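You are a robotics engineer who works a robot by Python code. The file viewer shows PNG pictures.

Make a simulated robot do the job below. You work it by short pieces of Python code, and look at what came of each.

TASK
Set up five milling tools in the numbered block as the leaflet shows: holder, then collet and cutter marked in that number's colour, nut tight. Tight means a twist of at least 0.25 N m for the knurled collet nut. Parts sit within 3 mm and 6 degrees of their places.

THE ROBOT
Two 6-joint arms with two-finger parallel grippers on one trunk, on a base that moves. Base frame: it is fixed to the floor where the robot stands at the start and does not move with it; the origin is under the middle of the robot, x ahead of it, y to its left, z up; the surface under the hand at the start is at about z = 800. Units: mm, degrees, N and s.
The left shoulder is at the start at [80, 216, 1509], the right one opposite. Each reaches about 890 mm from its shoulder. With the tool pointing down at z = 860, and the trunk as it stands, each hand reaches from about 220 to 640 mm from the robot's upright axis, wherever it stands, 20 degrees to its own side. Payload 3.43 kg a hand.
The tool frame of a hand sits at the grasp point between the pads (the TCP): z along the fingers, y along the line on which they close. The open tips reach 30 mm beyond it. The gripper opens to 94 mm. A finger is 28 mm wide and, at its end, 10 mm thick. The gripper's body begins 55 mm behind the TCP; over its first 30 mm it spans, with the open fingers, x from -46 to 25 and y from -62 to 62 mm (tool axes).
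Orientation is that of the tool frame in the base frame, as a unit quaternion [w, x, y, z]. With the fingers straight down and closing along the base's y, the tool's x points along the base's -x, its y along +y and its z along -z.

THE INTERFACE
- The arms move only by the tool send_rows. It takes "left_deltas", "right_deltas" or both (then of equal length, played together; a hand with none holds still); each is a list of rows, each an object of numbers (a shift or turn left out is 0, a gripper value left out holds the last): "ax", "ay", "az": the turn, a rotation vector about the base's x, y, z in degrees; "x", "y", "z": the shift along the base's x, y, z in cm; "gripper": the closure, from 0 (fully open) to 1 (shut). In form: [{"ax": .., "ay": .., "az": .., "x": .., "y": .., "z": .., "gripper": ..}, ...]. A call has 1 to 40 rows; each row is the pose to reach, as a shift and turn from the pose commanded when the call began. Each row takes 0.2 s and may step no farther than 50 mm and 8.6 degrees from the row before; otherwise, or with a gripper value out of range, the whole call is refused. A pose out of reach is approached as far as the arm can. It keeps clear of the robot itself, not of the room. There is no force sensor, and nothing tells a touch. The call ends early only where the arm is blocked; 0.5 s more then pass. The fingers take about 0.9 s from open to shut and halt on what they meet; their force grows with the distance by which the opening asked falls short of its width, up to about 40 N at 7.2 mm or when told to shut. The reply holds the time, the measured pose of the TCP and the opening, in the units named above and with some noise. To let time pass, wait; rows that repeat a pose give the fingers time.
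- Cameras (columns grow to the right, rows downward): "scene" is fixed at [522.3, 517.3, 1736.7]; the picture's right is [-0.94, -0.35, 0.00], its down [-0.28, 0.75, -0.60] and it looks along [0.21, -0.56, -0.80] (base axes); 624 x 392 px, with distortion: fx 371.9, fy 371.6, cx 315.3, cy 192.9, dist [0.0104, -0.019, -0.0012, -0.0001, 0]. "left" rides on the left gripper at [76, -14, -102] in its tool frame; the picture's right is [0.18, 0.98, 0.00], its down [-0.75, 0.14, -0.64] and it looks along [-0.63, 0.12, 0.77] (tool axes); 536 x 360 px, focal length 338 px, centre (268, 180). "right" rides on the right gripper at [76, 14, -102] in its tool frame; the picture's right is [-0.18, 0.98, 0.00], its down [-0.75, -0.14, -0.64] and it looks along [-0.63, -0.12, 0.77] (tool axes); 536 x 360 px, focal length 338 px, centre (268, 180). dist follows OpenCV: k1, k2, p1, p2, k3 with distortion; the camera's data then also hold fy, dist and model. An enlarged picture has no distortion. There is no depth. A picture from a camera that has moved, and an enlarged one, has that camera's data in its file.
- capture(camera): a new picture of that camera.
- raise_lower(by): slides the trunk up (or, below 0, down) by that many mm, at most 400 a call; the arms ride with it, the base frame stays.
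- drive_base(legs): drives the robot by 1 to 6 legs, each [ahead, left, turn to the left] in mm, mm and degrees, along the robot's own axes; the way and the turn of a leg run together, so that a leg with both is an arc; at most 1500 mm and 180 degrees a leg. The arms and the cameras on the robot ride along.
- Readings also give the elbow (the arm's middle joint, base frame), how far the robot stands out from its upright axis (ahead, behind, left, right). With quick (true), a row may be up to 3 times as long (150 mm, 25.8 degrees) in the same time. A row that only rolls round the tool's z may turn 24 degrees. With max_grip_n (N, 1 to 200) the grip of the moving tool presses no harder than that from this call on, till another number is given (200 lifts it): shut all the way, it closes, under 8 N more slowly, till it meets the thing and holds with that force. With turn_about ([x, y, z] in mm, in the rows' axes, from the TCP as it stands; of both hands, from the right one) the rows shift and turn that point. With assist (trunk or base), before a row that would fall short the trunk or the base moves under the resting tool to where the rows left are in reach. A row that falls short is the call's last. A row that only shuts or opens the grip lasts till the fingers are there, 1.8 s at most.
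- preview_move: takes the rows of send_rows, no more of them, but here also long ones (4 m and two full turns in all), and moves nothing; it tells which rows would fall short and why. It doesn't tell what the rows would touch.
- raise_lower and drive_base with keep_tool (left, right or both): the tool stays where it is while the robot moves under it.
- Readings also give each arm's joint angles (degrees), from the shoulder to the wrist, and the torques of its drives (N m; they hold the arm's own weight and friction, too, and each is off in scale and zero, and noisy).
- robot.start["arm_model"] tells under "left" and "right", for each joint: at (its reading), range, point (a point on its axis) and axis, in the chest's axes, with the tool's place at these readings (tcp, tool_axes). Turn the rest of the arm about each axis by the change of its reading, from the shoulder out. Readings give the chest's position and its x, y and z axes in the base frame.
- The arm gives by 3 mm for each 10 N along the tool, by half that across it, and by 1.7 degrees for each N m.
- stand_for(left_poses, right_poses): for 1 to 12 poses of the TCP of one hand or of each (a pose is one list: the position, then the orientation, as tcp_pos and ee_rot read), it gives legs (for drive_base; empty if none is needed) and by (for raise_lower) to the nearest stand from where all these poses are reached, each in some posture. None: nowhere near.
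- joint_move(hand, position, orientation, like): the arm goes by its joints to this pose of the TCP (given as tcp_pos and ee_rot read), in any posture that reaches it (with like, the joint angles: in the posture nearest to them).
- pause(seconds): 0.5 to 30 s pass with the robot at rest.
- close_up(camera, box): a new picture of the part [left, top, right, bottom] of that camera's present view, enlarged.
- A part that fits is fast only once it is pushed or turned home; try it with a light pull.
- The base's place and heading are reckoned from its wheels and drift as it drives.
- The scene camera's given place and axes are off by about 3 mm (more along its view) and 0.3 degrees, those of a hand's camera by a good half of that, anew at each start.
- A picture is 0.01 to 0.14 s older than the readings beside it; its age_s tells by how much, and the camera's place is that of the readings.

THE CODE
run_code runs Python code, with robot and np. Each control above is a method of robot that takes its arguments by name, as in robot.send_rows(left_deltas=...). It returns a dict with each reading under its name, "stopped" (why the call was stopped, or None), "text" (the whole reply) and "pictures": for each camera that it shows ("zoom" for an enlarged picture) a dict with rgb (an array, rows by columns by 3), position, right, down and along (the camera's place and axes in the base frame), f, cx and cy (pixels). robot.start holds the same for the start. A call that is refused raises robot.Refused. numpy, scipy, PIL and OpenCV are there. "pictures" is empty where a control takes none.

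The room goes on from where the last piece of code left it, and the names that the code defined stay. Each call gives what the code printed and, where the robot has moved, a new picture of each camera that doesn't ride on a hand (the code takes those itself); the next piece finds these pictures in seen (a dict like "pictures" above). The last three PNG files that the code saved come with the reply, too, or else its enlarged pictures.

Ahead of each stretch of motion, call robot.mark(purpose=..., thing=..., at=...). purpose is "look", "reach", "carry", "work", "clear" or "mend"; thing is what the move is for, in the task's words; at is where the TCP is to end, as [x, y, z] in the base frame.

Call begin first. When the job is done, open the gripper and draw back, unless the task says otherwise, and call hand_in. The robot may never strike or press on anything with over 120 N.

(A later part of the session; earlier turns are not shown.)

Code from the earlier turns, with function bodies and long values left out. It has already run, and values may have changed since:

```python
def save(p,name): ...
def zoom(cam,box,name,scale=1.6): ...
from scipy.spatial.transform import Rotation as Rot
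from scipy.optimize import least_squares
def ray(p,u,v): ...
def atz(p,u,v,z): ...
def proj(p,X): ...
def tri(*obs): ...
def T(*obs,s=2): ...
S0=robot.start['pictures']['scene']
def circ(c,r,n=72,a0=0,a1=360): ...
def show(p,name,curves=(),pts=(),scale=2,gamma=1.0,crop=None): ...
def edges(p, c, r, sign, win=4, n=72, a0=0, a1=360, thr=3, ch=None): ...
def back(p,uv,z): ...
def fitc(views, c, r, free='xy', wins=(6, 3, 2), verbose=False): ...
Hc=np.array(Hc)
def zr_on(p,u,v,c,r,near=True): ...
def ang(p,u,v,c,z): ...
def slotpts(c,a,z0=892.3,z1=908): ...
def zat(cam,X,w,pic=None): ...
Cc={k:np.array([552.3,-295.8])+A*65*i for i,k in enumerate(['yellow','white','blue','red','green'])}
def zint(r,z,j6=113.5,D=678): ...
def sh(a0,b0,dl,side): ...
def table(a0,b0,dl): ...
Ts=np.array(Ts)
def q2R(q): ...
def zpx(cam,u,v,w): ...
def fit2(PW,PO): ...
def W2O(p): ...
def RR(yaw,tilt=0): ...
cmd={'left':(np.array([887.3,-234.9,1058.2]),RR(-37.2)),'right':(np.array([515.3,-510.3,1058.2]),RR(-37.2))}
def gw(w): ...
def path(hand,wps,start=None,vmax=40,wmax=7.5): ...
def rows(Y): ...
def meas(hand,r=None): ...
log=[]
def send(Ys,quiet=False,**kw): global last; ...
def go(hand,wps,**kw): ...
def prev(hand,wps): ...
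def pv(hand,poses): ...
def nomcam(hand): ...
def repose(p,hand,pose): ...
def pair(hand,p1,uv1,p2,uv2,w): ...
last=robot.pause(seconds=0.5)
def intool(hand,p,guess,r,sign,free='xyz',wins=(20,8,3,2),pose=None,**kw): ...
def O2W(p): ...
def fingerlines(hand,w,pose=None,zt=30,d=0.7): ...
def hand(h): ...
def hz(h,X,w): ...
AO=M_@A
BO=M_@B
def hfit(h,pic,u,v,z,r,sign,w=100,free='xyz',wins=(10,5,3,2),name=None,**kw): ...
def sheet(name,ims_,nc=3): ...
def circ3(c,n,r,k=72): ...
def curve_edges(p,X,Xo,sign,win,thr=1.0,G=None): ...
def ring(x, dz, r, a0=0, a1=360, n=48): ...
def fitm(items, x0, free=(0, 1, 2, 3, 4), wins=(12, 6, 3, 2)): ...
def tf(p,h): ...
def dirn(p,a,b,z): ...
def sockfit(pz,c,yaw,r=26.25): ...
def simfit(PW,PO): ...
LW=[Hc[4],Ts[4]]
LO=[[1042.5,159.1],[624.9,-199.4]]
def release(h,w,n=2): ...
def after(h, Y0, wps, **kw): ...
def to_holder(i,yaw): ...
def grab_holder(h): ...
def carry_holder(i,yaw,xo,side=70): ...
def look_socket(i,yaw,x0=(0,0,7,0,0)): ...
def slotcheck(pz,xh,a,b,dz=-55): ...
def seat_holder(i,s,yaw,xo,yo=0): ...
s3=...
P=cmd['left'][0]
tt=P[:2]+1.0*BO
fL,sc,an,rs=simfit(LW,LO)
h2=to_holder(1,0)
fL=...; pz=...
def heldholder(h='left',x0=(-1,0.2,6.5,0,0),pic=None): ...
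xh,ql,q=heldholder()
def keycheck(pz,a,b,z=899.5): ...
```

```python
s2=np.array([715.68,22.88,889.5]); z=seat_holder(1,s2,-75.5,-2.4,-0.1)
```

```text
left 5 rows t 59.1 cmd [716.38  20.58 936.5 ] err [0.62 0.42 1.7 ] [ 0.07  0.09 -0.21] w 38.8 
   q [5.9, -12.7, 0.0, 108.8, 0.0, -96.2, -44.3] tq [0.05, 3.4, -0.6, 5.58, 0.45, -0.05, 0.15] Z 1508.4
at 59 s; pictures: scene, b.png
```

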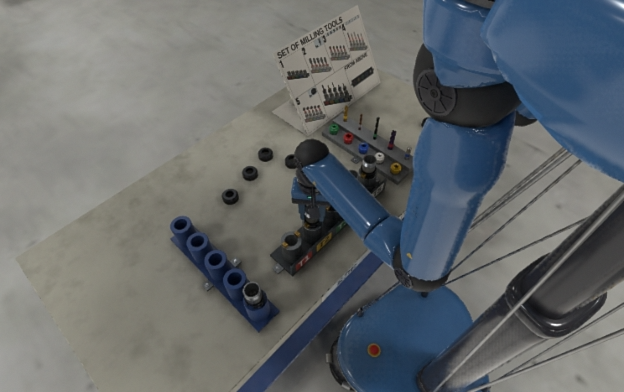

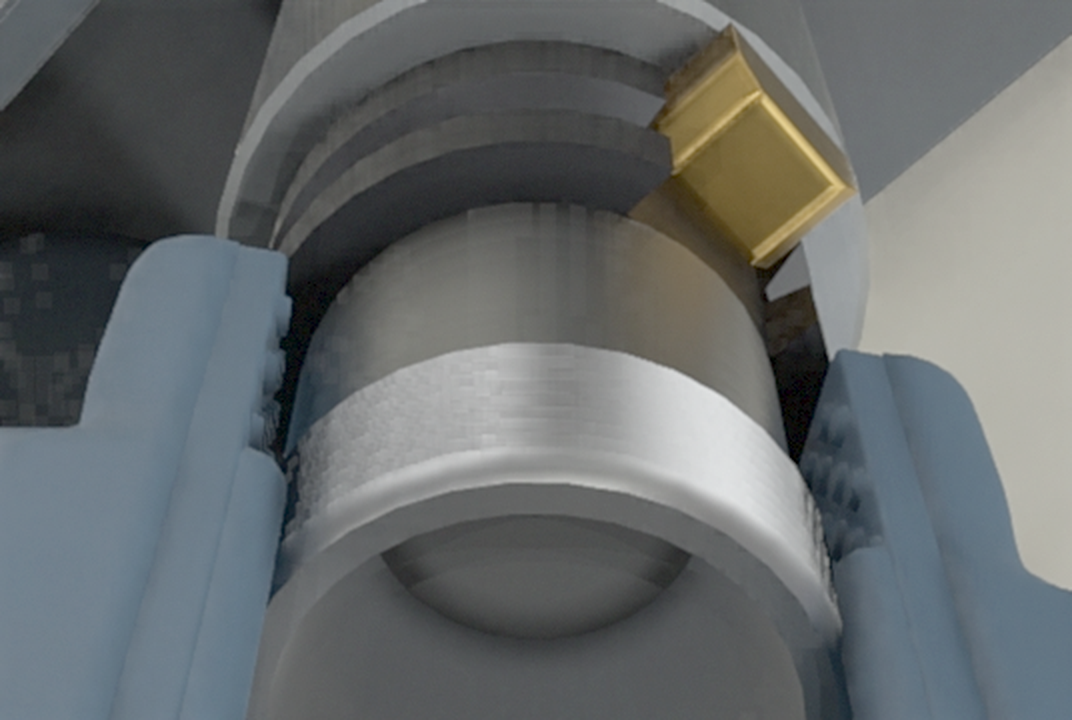

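```python
LW.append(Ts[1]); LO.append(s2[:2]); fL,sc,an,rs=simfit(LW,LO); print(sc,an,rs)
h=fL(Hc[0]); t=fL(Ts[0]); P=cmd['left'][0]
res=pv('left',[([P[0],P[1],1000],cmd['left'][1]),([*(h+P[:2])/2,1010],RR(-60)),([*h,1012],RR(-45)),([*h,939],RR(-45)),([*h,1030],RR(-45)),([*(h+t)/2,1030],RR(-55)),([*t,1028],RR(-65.5)),([*t,937],RR(-65.5))]); print(res)
if res=='ok':
  h1=to_holder(0,-45)
  if np.linalg.norm(h1[:2]-fL(Hc[0]))<4 and abs(h1[2]-946)<3:
    x=grab_holder(h1); LW.append(Hc[0]); LO.append(h1[:2]); fL=simfit(LW,LO)[0]
    if abs(x[0])<3 and last['left_gripper_width']>38:
        P=cmd['left'][0]; yaw=-65.5; t=fL(Ts[0]); tt=t-x[0]*np.array([np.cos(np.radians(yaw)),np.sin(np.radians(yaw))])
        robot.mark(purpose='carry',thing='holder',at=[float(tt[0]),float(tt[1]),937])
        go('left',[dict(p=[P[0],P[1],958],v=12),dict(p=[P[0],P[1],1030],v=26),dict(p=[*tt,1029],R=RR(yaw),v=28),dict(p=[*tt,1000],v=16),dict(p=[*tt,966],v=14)])
        xh,s1,pz=look_socket(0,yaw,x0=x)
```

```text
1.0086458810417913 1.1036103286465182 [[ 2.16  0.17]
 [ 1.71  0.19]
 [ 0.19 -0.26]
 [-0.83  0.6 ]
 [-1.43 -0.67]
 [-1.59  0.21]
 [-0.64 -0.29]
 [ 0.43  0.06]]
ok
left 11 rows t 62.6 cmd [762.18 272.67 986.  ] err [-0.78  0.13 -1.6 ] [-0.15 -0.06 -0.03] w 58.1 
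   q [58.4, -8.3, 0.0, 113.2, 0.1, -104.9, -66.3] tq [0.14, 4.56, -0.76, 5.53, -0.04, 0.06, 0.03] Z 1509.1
pred [762.18 272.67] seen [764.18 274.25 945.91] ([48], 0.08)
left 5 rows t 64.0 cmd [764.18 274.25 939.  ] err [ 0.22 -1.85  1.9 ] [-0.11  0.04 -0.03] w 39.3 
   q [58.2, -8.3, 0.0, 105.0, 0.1, -96.9, -66.2] tq [0.08, 4.17, 0.2, 5.17, 0.05, -0.03, 0.03] Z 1509.1
in hand [ 1.15  0.7   4.93 -0.13  0.27] ([18, 27, 41, 38, 20, 17], 0.59)
left 14 rows t 67.2 cmd [745.67  98.17 966.  ] err [ 0.73  2.13 -1.6 ] [-0.16 -0.03  0.09] w 39.3 
   q [23.8, -13.1, 0.0, 113.9, 0.2, -100.8, -52.0] tq [1.14, 4.29, 0.17, 7.4, -0.45, -0.21, 0.06] Z 1508.9
in hand [1.65 0.9  3.83 0.64 0.22] ([22, 38, 31, 33, 28, 29], 0.61)
socket [746.15  97.12] [746.54  95.98 889.5 ] ([46], 0.23)
at 67 s; pictures: scene, a.png
```

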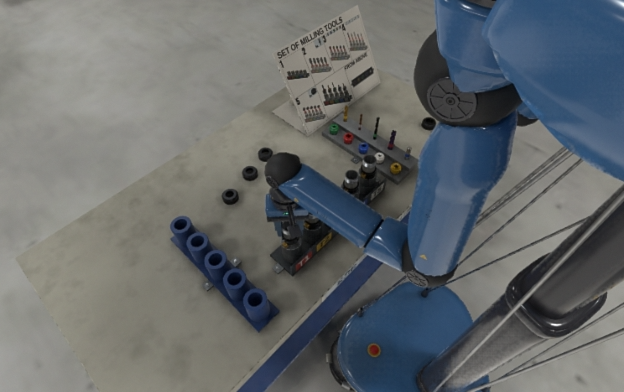

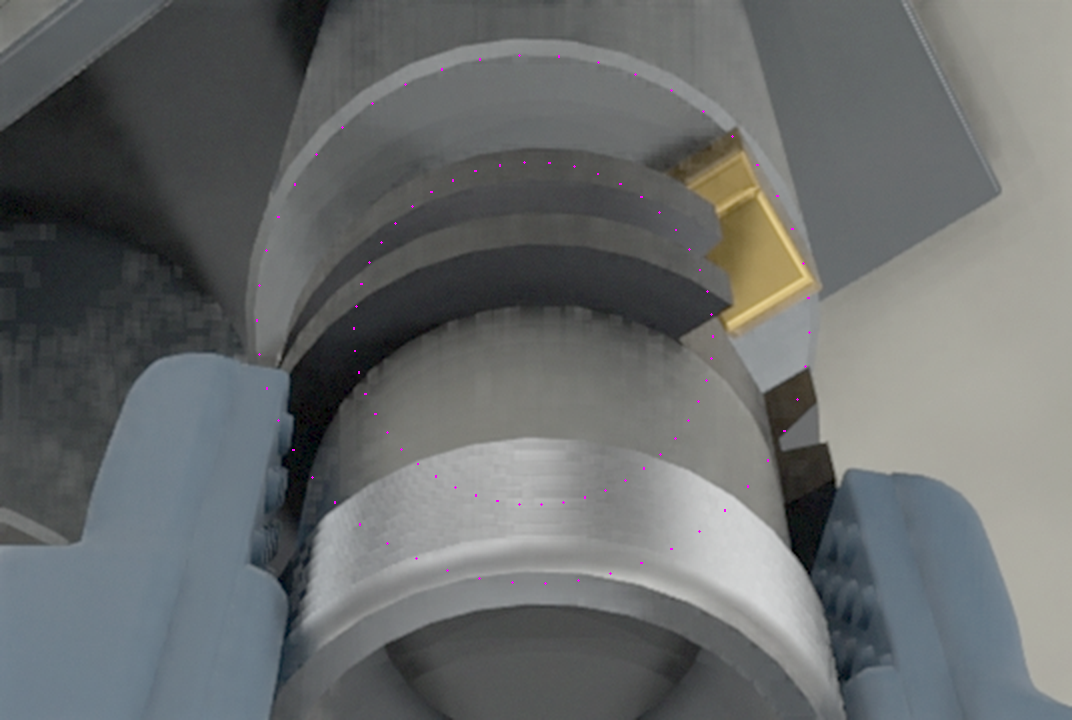

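```python
pic=zpx('left',265,140,270); best=None
for x0 in [(-3,.2,6.5,0,0),(-2,.2,6.5,0,0),(-2,.2,5.5,0,0),(-1,.2,5.5,0,0),(-2,.2,7.5,0,0)]:
    x,ql,q=heldholder(x0=x0,pic=pic); print(x,ql)
    if best is None or sum(ql[0])/(ql[1]+.2)>best[0]: best=(sum(ql[0])/(ql[1]+.2),x)
xh=best[1]; show(q,'a.png',[ring(xh,0,16.45),ring(xh,-13,20),ring(xh,-39,18),ring(xh,-56.5,23)],gamma=.55)
a1=slotcheck(pz,xh,(715,206),(809,369),-56.5); a2=slotcheck(pz,xh,(733,303),(835,483),-38.7)
keycheck(pz,(756,191),(809,280))
```

```text
[-1.84  0.14  4.97  0.16 -0.57] ([48, 48, 46, 47, 47, 46], 0.42)
[-1.83  0.14  4.97  0.16 -0.57] ([48, 48, 46, 47, 47, 46], 0.42)
[-1.84  0.14  4.97  0.16 -0.57] ([48, 48, 46, 47, 47, 46], 0.42)
[-1.83  0.14  4.97  0.16 -0.57] ([48, 48, 46, 47, 47, 46], 0.42)
[-3.04  0.2   8.57 -0.43 -0.3 ] ([22, 41, 23, 47, 23, 19], 0.39)
slot 132.9 133.6 width 16.1 centre [-1.78 -0.29]
slot 132.0 131.5 width 16.7 centre [-1.29 -0.22]
key w 9.465038803610119 centre [746.74  95.97]
at 67 s; pictures: a.png
```

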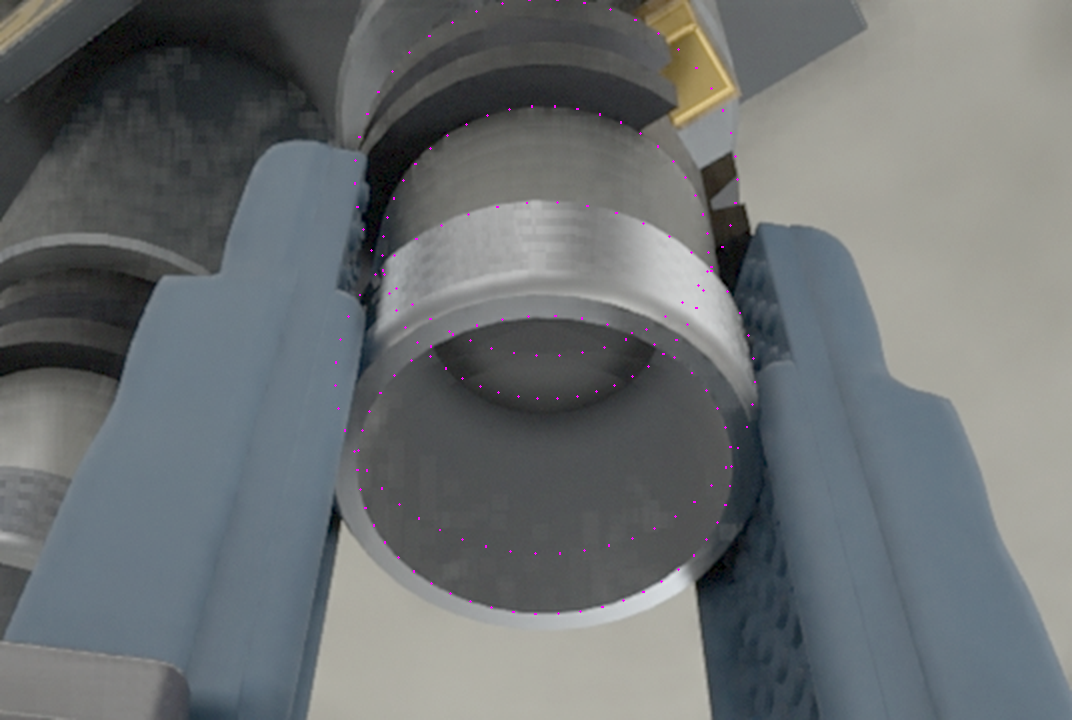

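```python
s1=np.array([746.6,96.0,889.5]); yaw=-64.3; e=np.array([np.cos(np.radians(yaw)),np.sin(np.radians(yaw))]); tt=s1[:2]+1.7*e
go('left',[dict(p=[*tt,957],R=RR(yaw),v=5),dict(p=[*tt,938],v=6)])
pz=hz('left',[*s1[:2],890],190); show(pz,'b.png',gamma=.55)
```

```text
left 5 rows t 68.5 cmd [747.34  94.47 938.  ] err [1.56 1.03 1.2 ] [-0.16 -0.04 -0.12] w 39.3 
   q [22.7, -12.7, 0.0, 109.0, 0.1, -96.3, -50.0] tq [-0.69, 2.67, 0.32, 4.24, 0.47, -0.07, 0.03] Z 1510.0
at 69 s; pictures: scene, b.png
```

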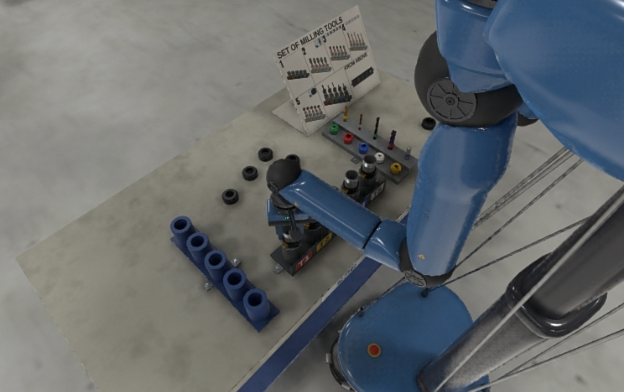

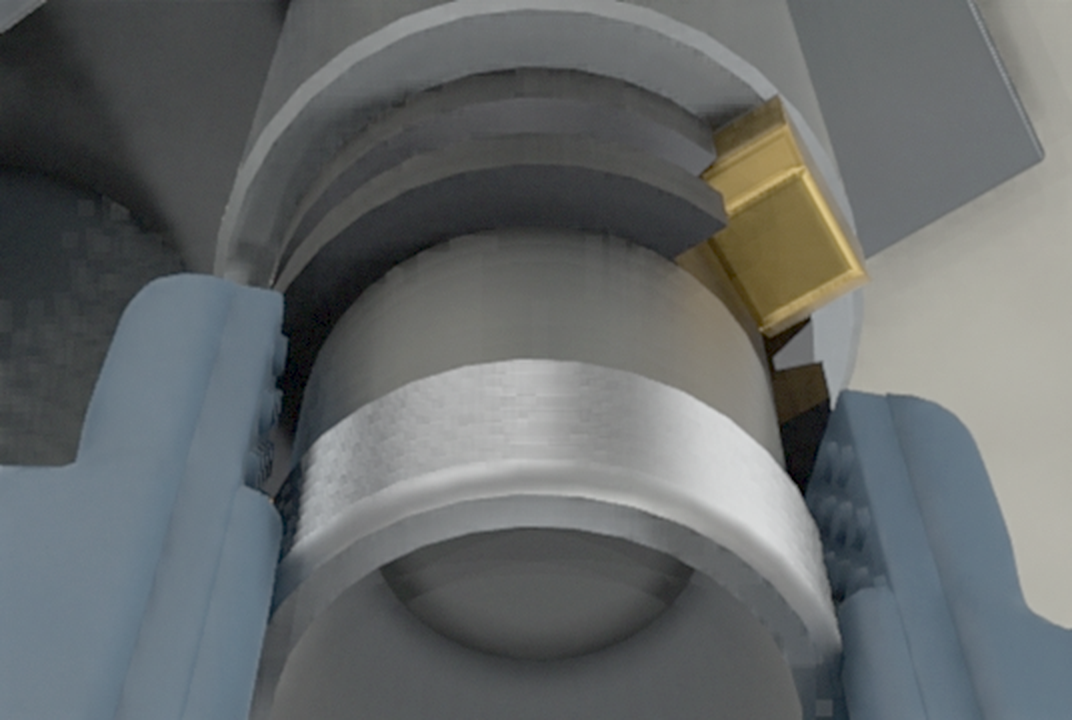

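```python
LW.append(Ts[0]); LO.append(s1[:2]); fL,sc,an,rs=simfit(LW,LO); print(sc,an)
v=np.array([l[2]['right_tcp_pos'] for l in log]); print(v.mean(0),v.std(0))
cmd['right']=(v.mean(0),RR(-37.2))
CW={k:np.array([*Cc[k],850.]) for k in Cc}
P=cmd['left'][0]; park=[735,385,1040]
c=fL(CW['white']); print(c)
print(pv('left',[([P[0],P[1],1000],cmd['left'][1]),([745,240,1025],RR(-30)),(park,RR(0))]))
print(pv('right',[([*c,1000],RR(68.5)),([*c,863],RR(68.5)),([*c,1010],RR(68.5)),([*fL(Ts[4]),1010],RR(68.5)),([*fL(Ts[4]),965],RR(68.5))]))
```

```text
1.009108713760074 1.0488674852046764
[ 516.89 -510.15 1057.53] [0.73 0.61 0.61]
[ 616.96 -319.47]
ok
ok
at 69 s; pictures: scene
```

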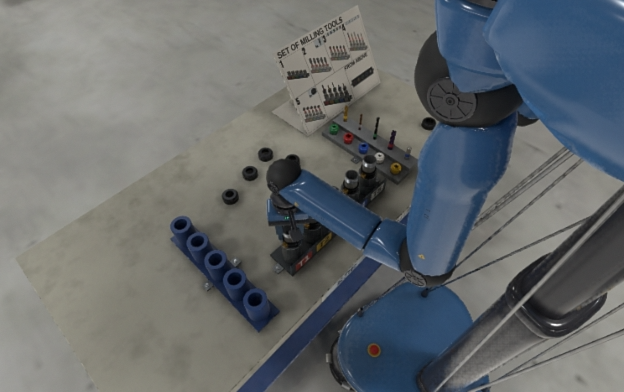

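```python
robot.mark(purpose='clear',thing='holder',at=[735,385,1040])
send({'left':release('left',58)},quiet=True)
c=c+[1,1]
robot.mark(purpose='reach',thing='white collet',at=[float(c[0]),float(c[1]),863])
YL=path('left',[dict(p=[P[0],P[1],995],v=28),dict(p=[745,240,1025],R=RR(-30)),dict(p=park,R=RR(0))])
YR=path('right',[dict(p=[*c,990],R=RR(68.5),g=gw(46),w=8),dict(p=[*c,940],v=25),dict(p=[*c,908],v=13)])
send({'left':YL,'right':YR})
Rp=hand('right'); show(Rp,'a.png',[circ([*c,850],13)])
```

```text
left 20 rows t 73.7 cmd [ 735.  385. 1040.] err [-0.6  3.   1.2] [0.   0.11 0.11] w 58.3 
   q [78.6, -0.5, 0.0, 115.3, -0.1, -114.9, -41.3] tq [0.1, 6.36, -0.19, 5.07, -0.03, 0.05, -0.03] Z 1509.8
right 20 rows t 73.7 cmd [ 617.96 -318.47  908.  ] err [ 1.44  0.57 -0.2 ] [-0.16  0.03  0.15] w 47.0 
   q [-18.2, 11.0, 0.0, 77.4, -0.2, -88.4, -87.6] tq [0.1, 13.01, 0.55, 5.72, -0.12, -0.15, 0.18] Z 1509.8
at 74 s; pictures: scene, a.png
```

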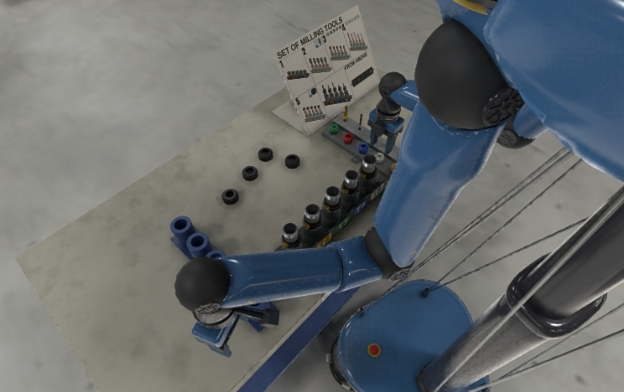

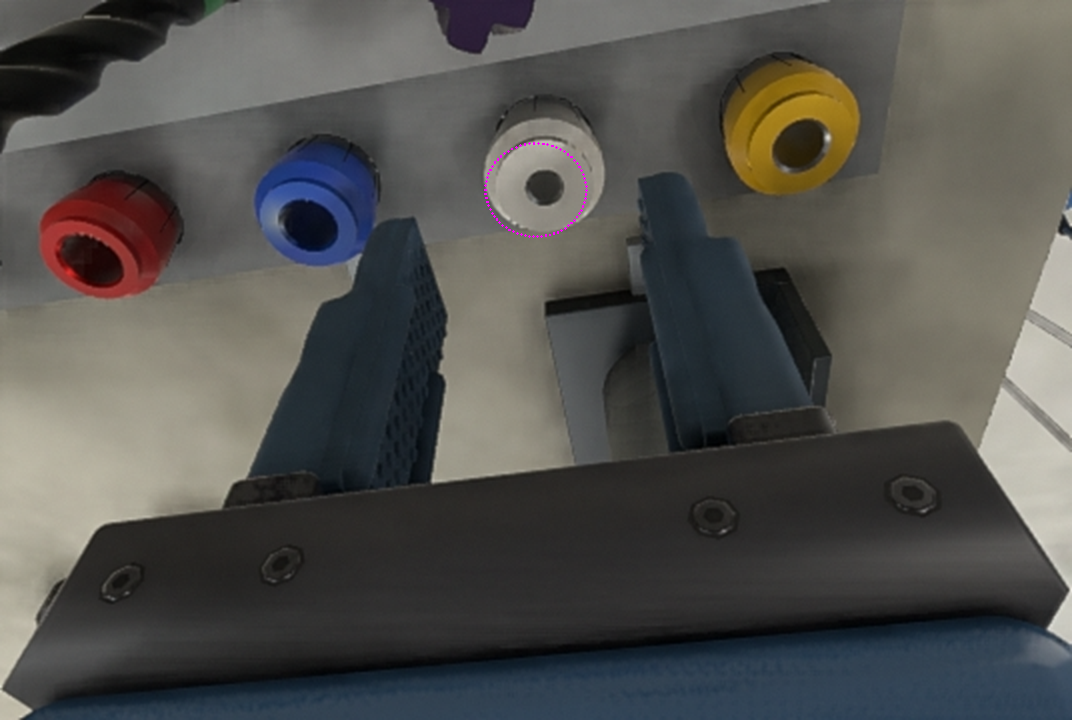

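```python
ims=[]; TH=[]
for i in range(5):
    p=zat('scene',Ts[i]+[0,0,35],55)
    x,q=fitm([(p,0,16.45,0,360,1)],[*(Ts[i]+[0,0,55.5]),0,0],free=(0,1),wins=(12,6,3,2)); TH.append(x[:3]); print(i+1,x[:3]-Ts[i],q)
    ims.append(show(p,None,[ring(x,0,16.45)],scale=.85,gamma=.55))
sheet('a.png',ims)
ims=[]; hole={'white':4,'yellow':6,'blue':7,'red':8,'green':5}
CO={}
for k,(u,v) in dict(white=(272,93),yellow=(401,72),blue=(153,112),red=(45,129)).items():
    p=repose(zpx('right',u,v,100),'right',cmd['right']); c0=atz(Rp,u,v,850)
    x,q=fitc([(p,0,dict(thr=1,a0=68.5-70,a1=68.5+70))],c0,hole[k]+1.1,'xy',wins=(8,4))
    x,q=fitc([(p,0,dict(thr=1))],x[:3],13.1,'xyr',wins=(5,3,2)); x2,q2=fitc([(p,0,dict(thr=1))],x[:3],hole[k]+1.1,'xyr',wins=(4,3,2)); print(k,x,q,x2,q2); CO[k]=x[:3]
    ims.append(show(p,None,[circ(x[:3],x[3]),circ(x2[:3],x2[3])],scale=1.4,gamma=.7))
sheet('b.png',ims,2)
```

```text
1 [ 0.73 -1.09 55.5 ] ([48], 0.07)
2 [ 0.12 -1.53 55.5 ] ([48], 0.1)
3 [ 0.18 -1.64 55.5 ] ([48], 0.11)
4 [ 0.56 -1.1  55.5 ] ([48], 0.11)
5 [ 0.22 -1.13 55.5 ] ([48], 0.12)
white [ 615.48 -318.96  850.     13.2 ] (52, 0.06) [ 615.43 -318.28  850.      5.07] (72, 0.01)
yellow [ 556.02 -294.57  850.     13.1 ] (46, 0.06) [ 556.02 -294.01  850.      7.02] (72, 0.01)
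blue [ 674.8  -342.54  850.     12.6 ] (69, 0.02) [ 674.81 -342.53  850.      7.98] (72, 0.01)
red [ 734.17 -366.78  850.     12.6 ] (69, 0.02) [ 734.24 -366.76  850.      8.91] (71, 0.03)
at 74 s; pictures: a.png, b.png
```

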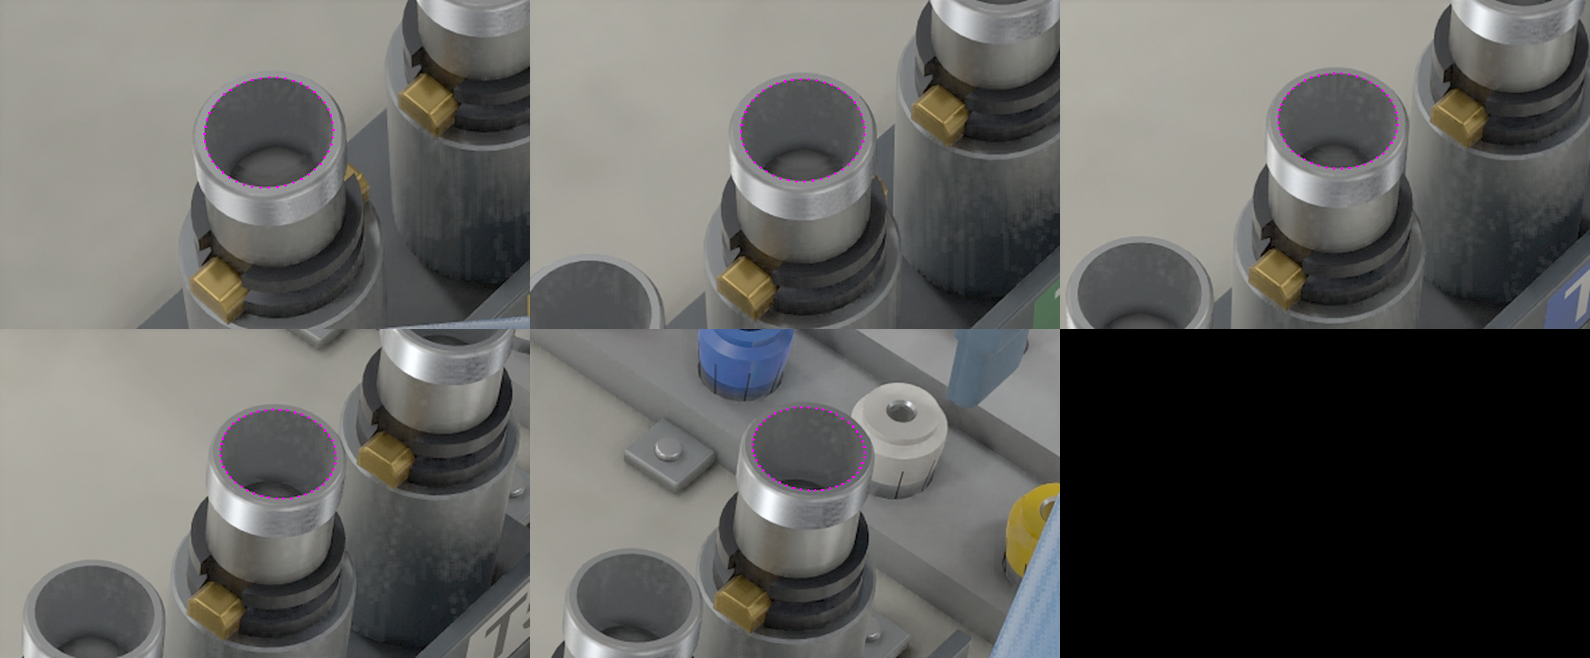

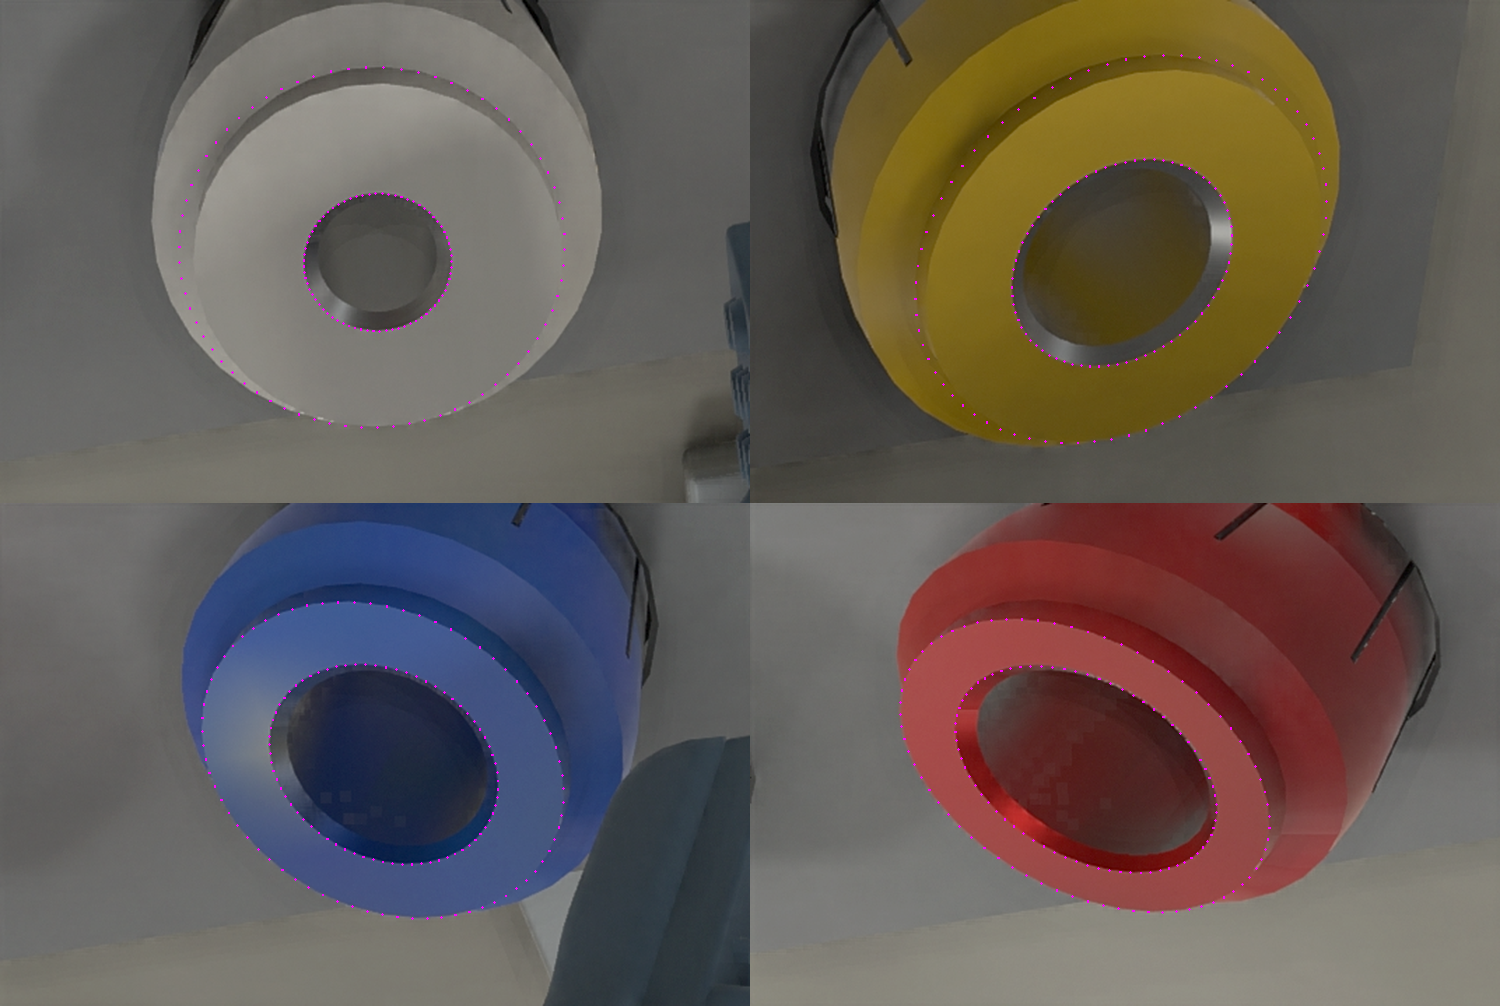

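```python
hr={k:v+1.25 for k,v in hole.items()}
for k,(u,v) in dict(white=(272,93),yellow=(401,72),blue=(153,112),red=(45,129)).items():
    p=repose(zpx('right',u,v,100),'right',cmd['right']); c0=atz(Rp,u,v,845)
    x,q=fitc([(p,0,dict(thr=1))],c0,hr[k],'xy',wins=(8,4)); x2,q=fitc([(p,0,dict(thr=1))],x[:3],hr[k],'xyz',wins=(3,2)); x,q=fitc([(p,0,dict(thr=1))],x[:3],hr[k],'xy',wins=(3,2)); CO[k]=x[:3]; print(k,x,x2[2],q)
print(np.linalg.norm(CO['red']-CO['yellow'])/3)
# scene camera in the arm's frame: true heights, socket 888, holder top 945
def sc2(p,par):
    M=Rot.from_rotvec(par[3:],degrees=True).as_matrix(); q=dict(p)
    q.update(position=np.array(p['position'])+par[:3],right=M@p['right'],down=M@p['down'],along=M@p['along']); return q
uvs=[proj(S0,X)[0] for X in list(Hc)+list(Ts)]
zt=[945]*5+[888]*5
tru=[fL(X) for X in list(Hc)+list(Ts)]
def rs_(par):
    q=sc2(S0,par); return np.concatenate([atz(q,u,v,z)[:2]-t for (u,v),z,t in zip(uvs,zt,tru)]+[par[3:5]/0.3*0.3])
s=least_squares(rs_,np.zeros(6)); SP=s.x; print(SP,np.abs(s.fun).max())
SO=sc2(S0,SP)
def sz(X,w): return sc2(zat('scene',X,w,SO),SP)
for k in ('green','red','blue','white'):
    c0=np.array([*(CO['white'][:2]+AO*66*['white','blue','red','green'].index(k)),845]); p=sz(c0,55)
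    x,q=fitc([(p,0,dict(thr=1))],c0,hr[k],'xy',wins=(10,5,3,2)); print(k,x,q)
```

```text
white [ 616.65 -316.21  845.      5.25] 844.3394835574835 (72, 0.02)
yellow [ 555.4  -291.19  845.      7.25] 844.695629946357 (72, 0.02)
blue [ 677.86 -341.22  845.      8.25] 844.4525307689765 (72, 0.03)
red [ 739.08 -366.19  845.      9.25] 843.7753150781716 (67, 0.04)
66.13550783396815
[-12.92   4.38   6.04   0.26  -0.11   1.02] 0.41586653720681
green [ 800.15 -391.27  845.      6.25] (71, 0.08)
red [ 738.9  -366.6   845.      9.25] (72, 0.1)
blue [ 677.38 -339.62  845.      8.25] (39, 0.19)
white [ 616.34 -317.25  845.      5.25] (70, 0.06)
at 74 s; pictures: 225_zoom.png, 226_zoom.png, 227_zoom.png
```

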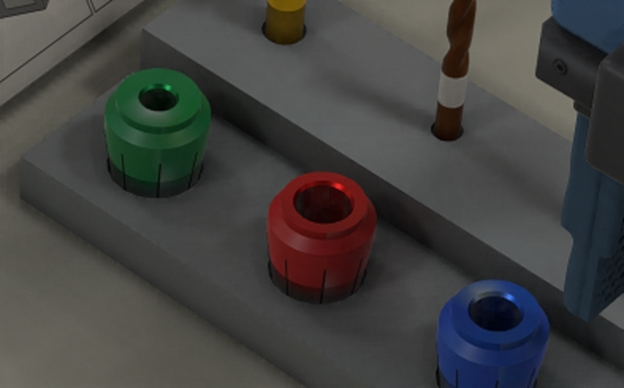

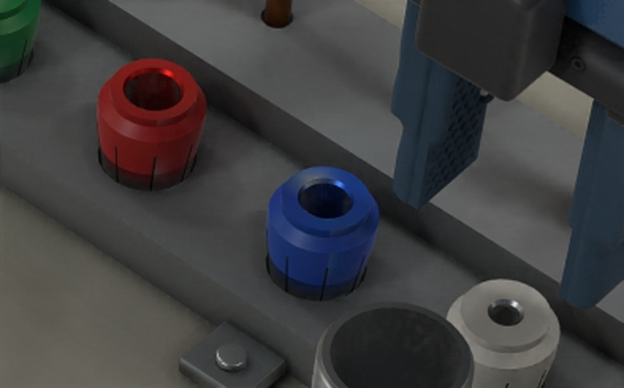

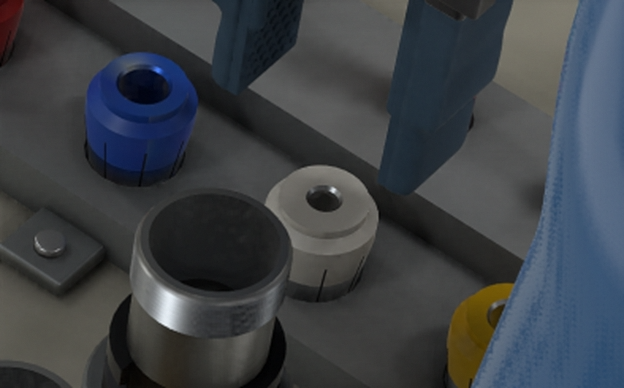

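```python
CO['green']=np.array([800.3,-391.1,845])
def heldcollet(k,x0=(0,0,-16.5,0,0),pic=None):
    q=tf(pic or zpx('right',270,125,150),'right')
    it=[(q,0,hr[k],0,360,0)]
    x,ql=fitm(it,x0,free=(0,1),wins=(20,10,5))
    it+=[(q,0,13,-50,50,0),(q,0,13,130,230,0)]
    x,ql=fitm(it,x,free=(0,1,2),wins=(4,3)); x,ql=fitm(it,x,wins=(3,2))
    return x,ql,q
def grab_collet(k,c,z=861):
    Y=path('right',[dict(p=[c[0],c[1],885],v=13),dict(p=[c[0],c[1],z],v=11,g=gw(43))])
    Y=np.vstack([Y,Y[-1],Y[-1]]); Y[-1,6]=1
    send({'right':Y})
    x,ql,q=heldcollet(k); print('in hand',x,ql); show(q,'a.png',[ring(x,0,hr[k]),ring(x,0,13),ring(x,-6,16.5)],gamma=.7); return x
ps=sz([617,-318,860],60); show(ps,'c.png',fingerlines('right',47),gamma=.6)
xc=grab_collet('white',CO['white'])
ps=sz([617,-318,850],60); show(ps,'b.png',fingerlines('right',33),gamma=.6)
```

```text
right 6 rows t 75.5 cmd [ 616.65 -316.21  861.  ] err [-1.55 -0.69  1.9 ] [-0.22  0.12  0.15] w 32.1 
   q [-18.2, 12.4, 0.0, 67.0, -0.2, -79.5, -87.6] tq [1.49, 13.51, 0.55, 5.18, -0.11, -0.13, 0.04] Z 1509.9
in hand [  2.08  -0.07 -16.71  -1.09  -0.17] ([46, 46, 48], 0.18)
at 76 s; pictures: scene, c.png, a.png, b.png
```

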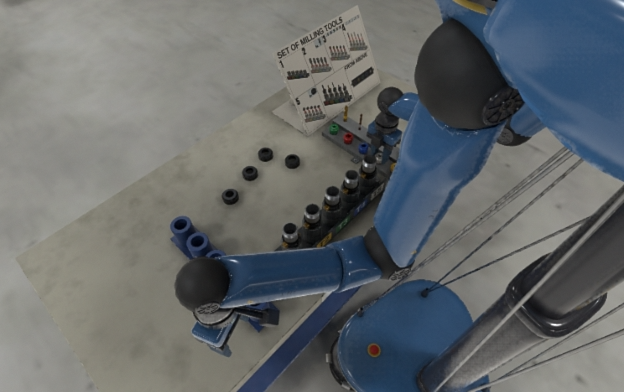

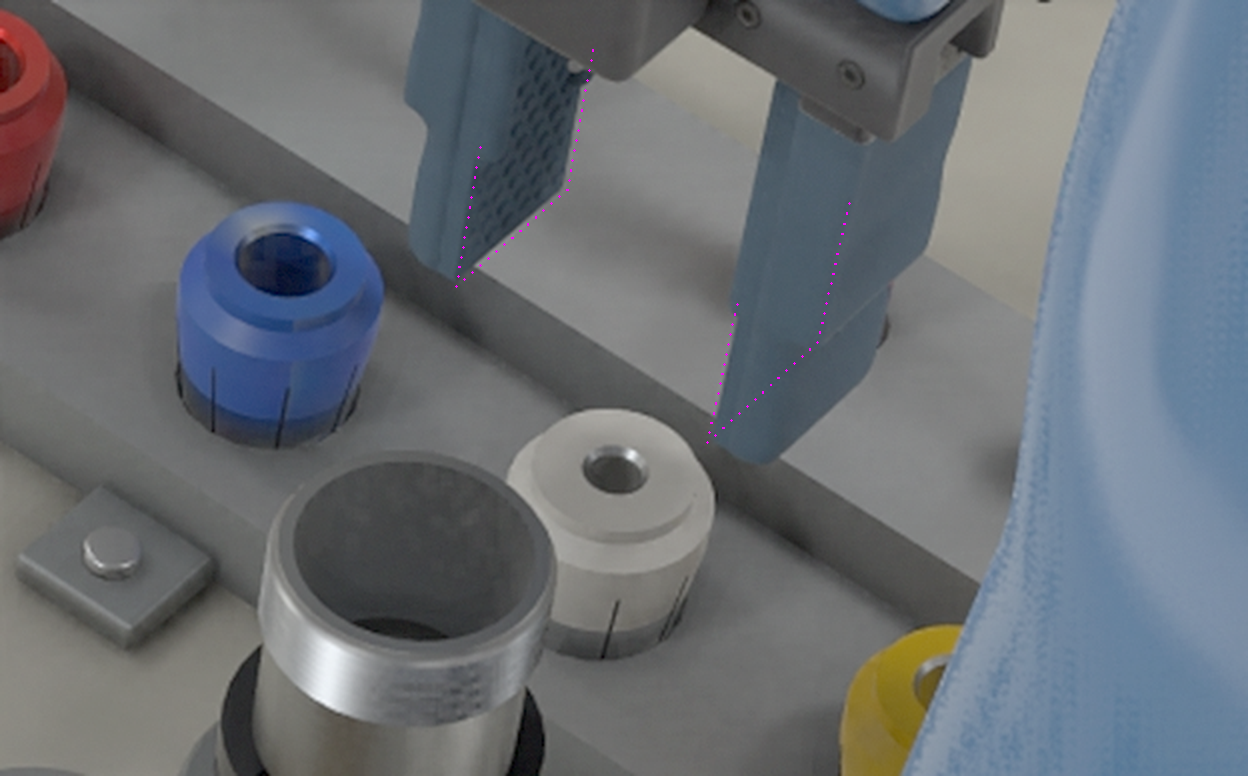

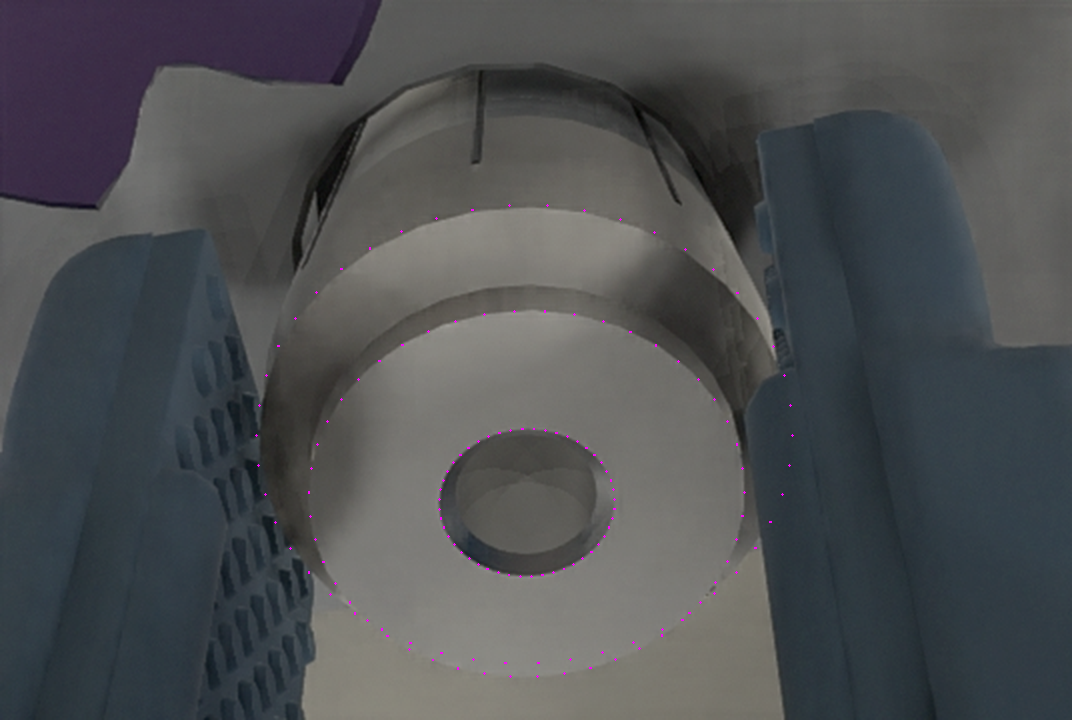

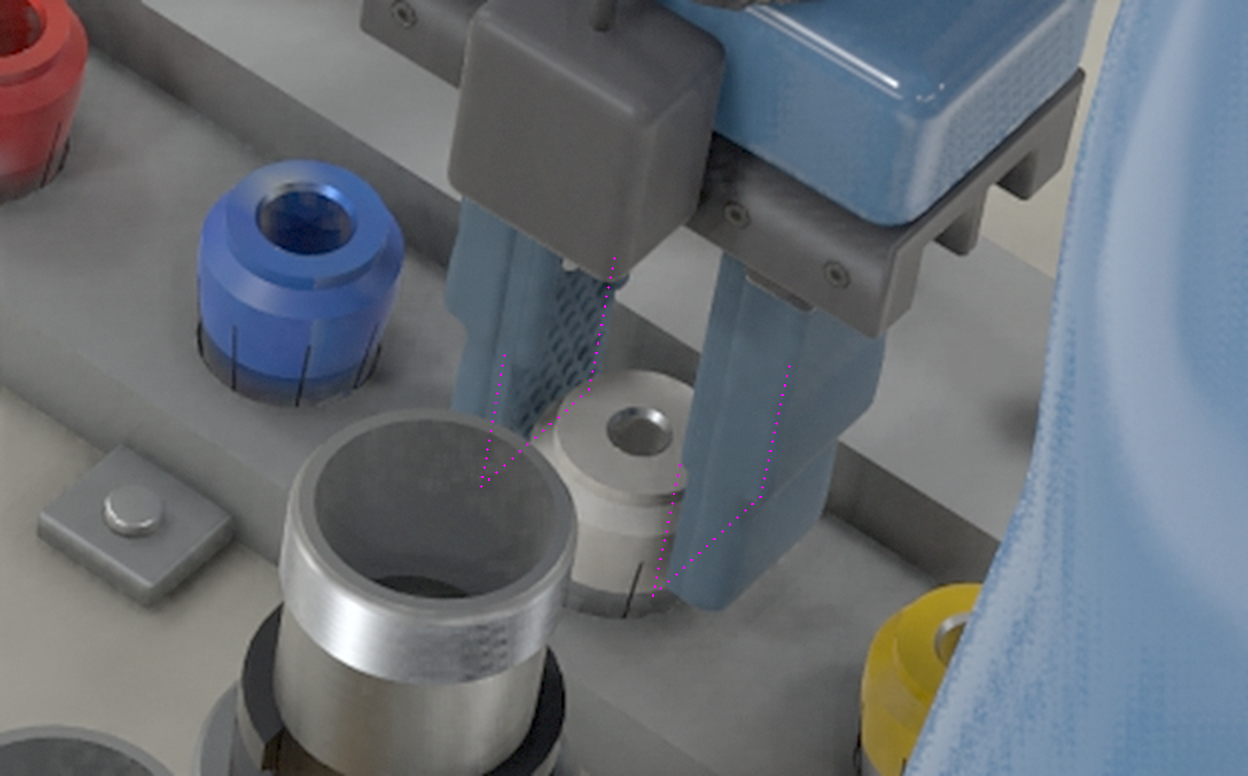

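```python
TOc=[]
for i in range(5):
    u,v=proj(S0,TH[i])[0]; TOc.append(atz(SO,u,v,945))
TOc=np.array(TOc); print(TOc)
def fwd(yaw): return np.array([np.cos(np.radians(yaw)),np.sin(np.radians(yaw))])
def carry_collet(k,i,xc,yaw=68.5,zend=991):
    P=cmd['right'][0]; tt=TOc[i][:2]-xc[0]*fwd(yaw)
    robot.mark(purpose='carry',thing=k+' collet',at=[float(tt[0]),float(tt[1]),976])
    d=tt-P[:2]; w=[]
    if P[2]<895: w.append(dict(p=[P[0],P[1],895],v=15))
    w+=[dict(p=[*(P[:2]+d/np.linalg.norm(d)*25),1005],v=34),dict(p=[*tt,1014],R=RR(yaw),v=32),dict(p=[*tt,zend],v=9)]
    go('right',w)
    return look_collet(k,i,xc,yaw)
def look_collet(k,i,xc,yaw=68.5):
    x,ql,q=heldcollet(k,xc); print('in hand',x,ql)
    pz=hz('right',TOc[i]+[0,0,12],170); P,R=cmd['right']
    s,ql=fitm([(pz,0,16.57,yaw+180-60,yaw+180+60,1)],[*TOc[i],0,0],free=(0,1),wins=(14,8,4,2)); print('holder',TOc[i],s[:3],ql)
    show(pz,'a.png',[ring(s,0,16.57),ring(s,-1,20)],gamma=.6)
    ps=sz(TOc[i]+[0,0,15],55); show(ps,'b.png',gamma=.6)
    return x,s
xc2,s=carry_collet('white',4,xc)
```

```text
[[ 747.     95.71  945.  ]
 [ 716.29   21.5   945.  ]
 [ 686.33  -52.5   945.  ]
 [ 656.63 -125.69  945.  ]
 [ 626.29 -199.29  945.  ]]
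right 11 rows t 78.1 cmd [ 625.53 -201.22  991.  ] err [-1.03  2.42 -0.6 ] [-0.13  0.19  0.15] w 32.1 
   q [-34.3, 8.2, 0.0, 95.6, -0.1, -103.9, -71.5] tq [-0.05, 12.83, 0.52, 6.53, -0.13, -0.27, 0.12] Z 1509.8
in hand [  2.07  -0.06 -16.66  -0.93  -0.3 ] ([45, 48, 48], 0.24)
holder [ 626.29 -199.29  945.  ] [ 626.58 -200.34  945.  ] ([34], 0.38)
at 78 s; pictures: scene, a.png, b.png
```

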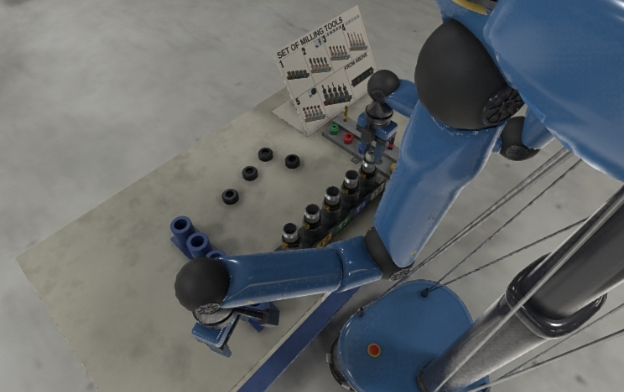

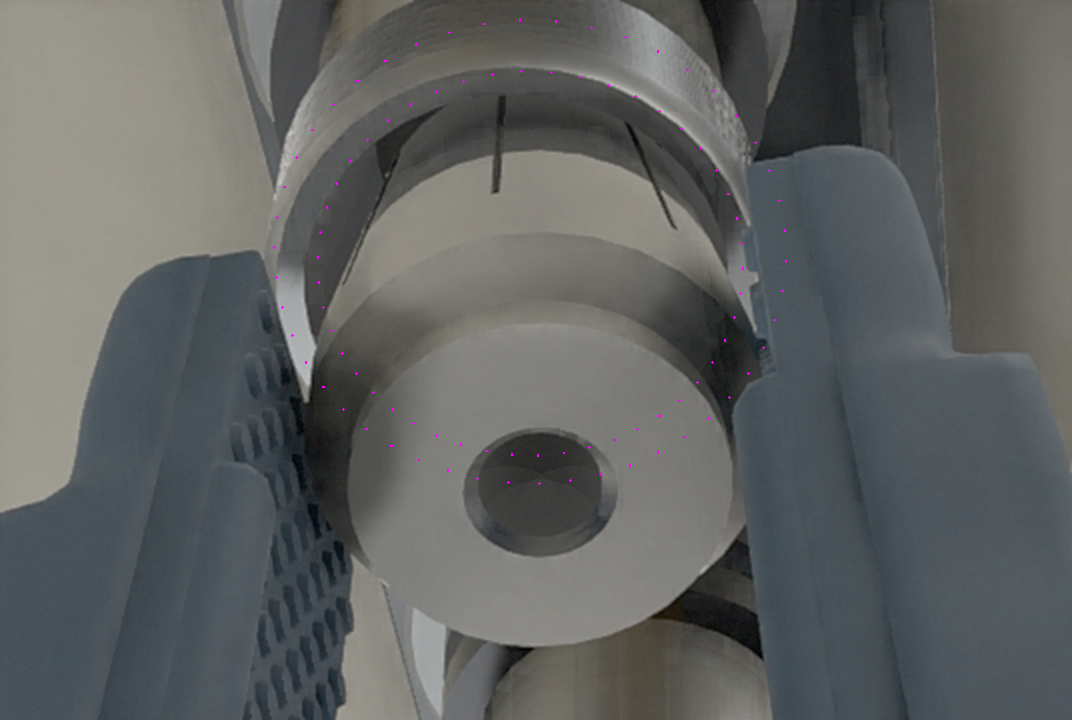

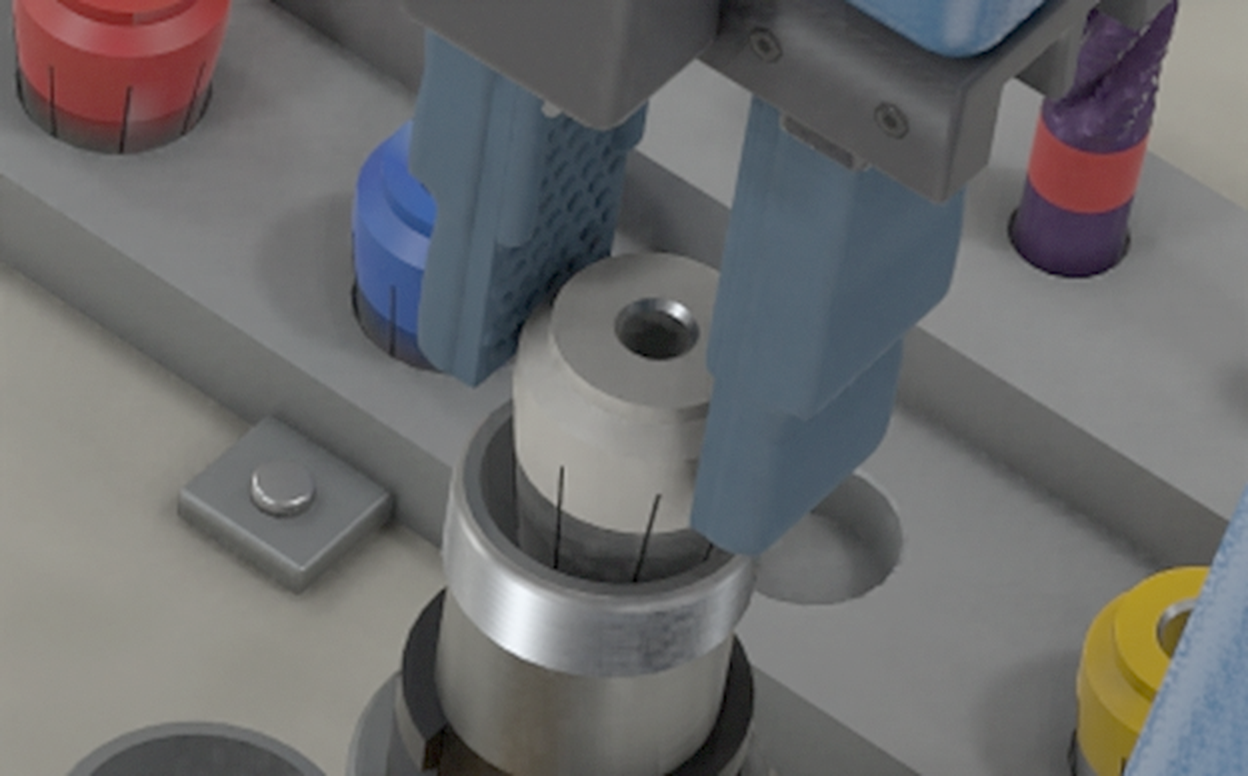

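```python
def rimfit(pz,c,yaw,a=60):
    best=None
    for dx in (-2,0,2):
        x0=[*(c[:2]+dx*fwd(yaw)),c[2],0,0]
        s,ql=fitm([(pz,0,16.57,yaw+180-a,yaw+180+a,0),(pz,0,18.6,yaw+180-a,yaw+180+a,0),(pz,-13,20.1,yaw+180-a,yaw+180+a,0)],x0,free=(0,1),wins=(6,4,2))
        sc=sum(ql[0])/(ql[1]+.3)
        if best is None or sc>best[0]: best=(sc,s,ql)
    return best[1:]
pz=hz('right',TOc[4]+[0,0,3],170); s,ql=rimfit(pz,TOc[4],68.5); print(s,ql); show(pz,'a.png',[ring(s,0,16.57),ring(s,0,18.6),ring(s,-13,20.1)],gamma=.6)
```

```text
[ 627.87 -197.38  945.      0.      0.  ] ([37, 35, 22], 0.77)
at 78 s; pictures: a.png
```

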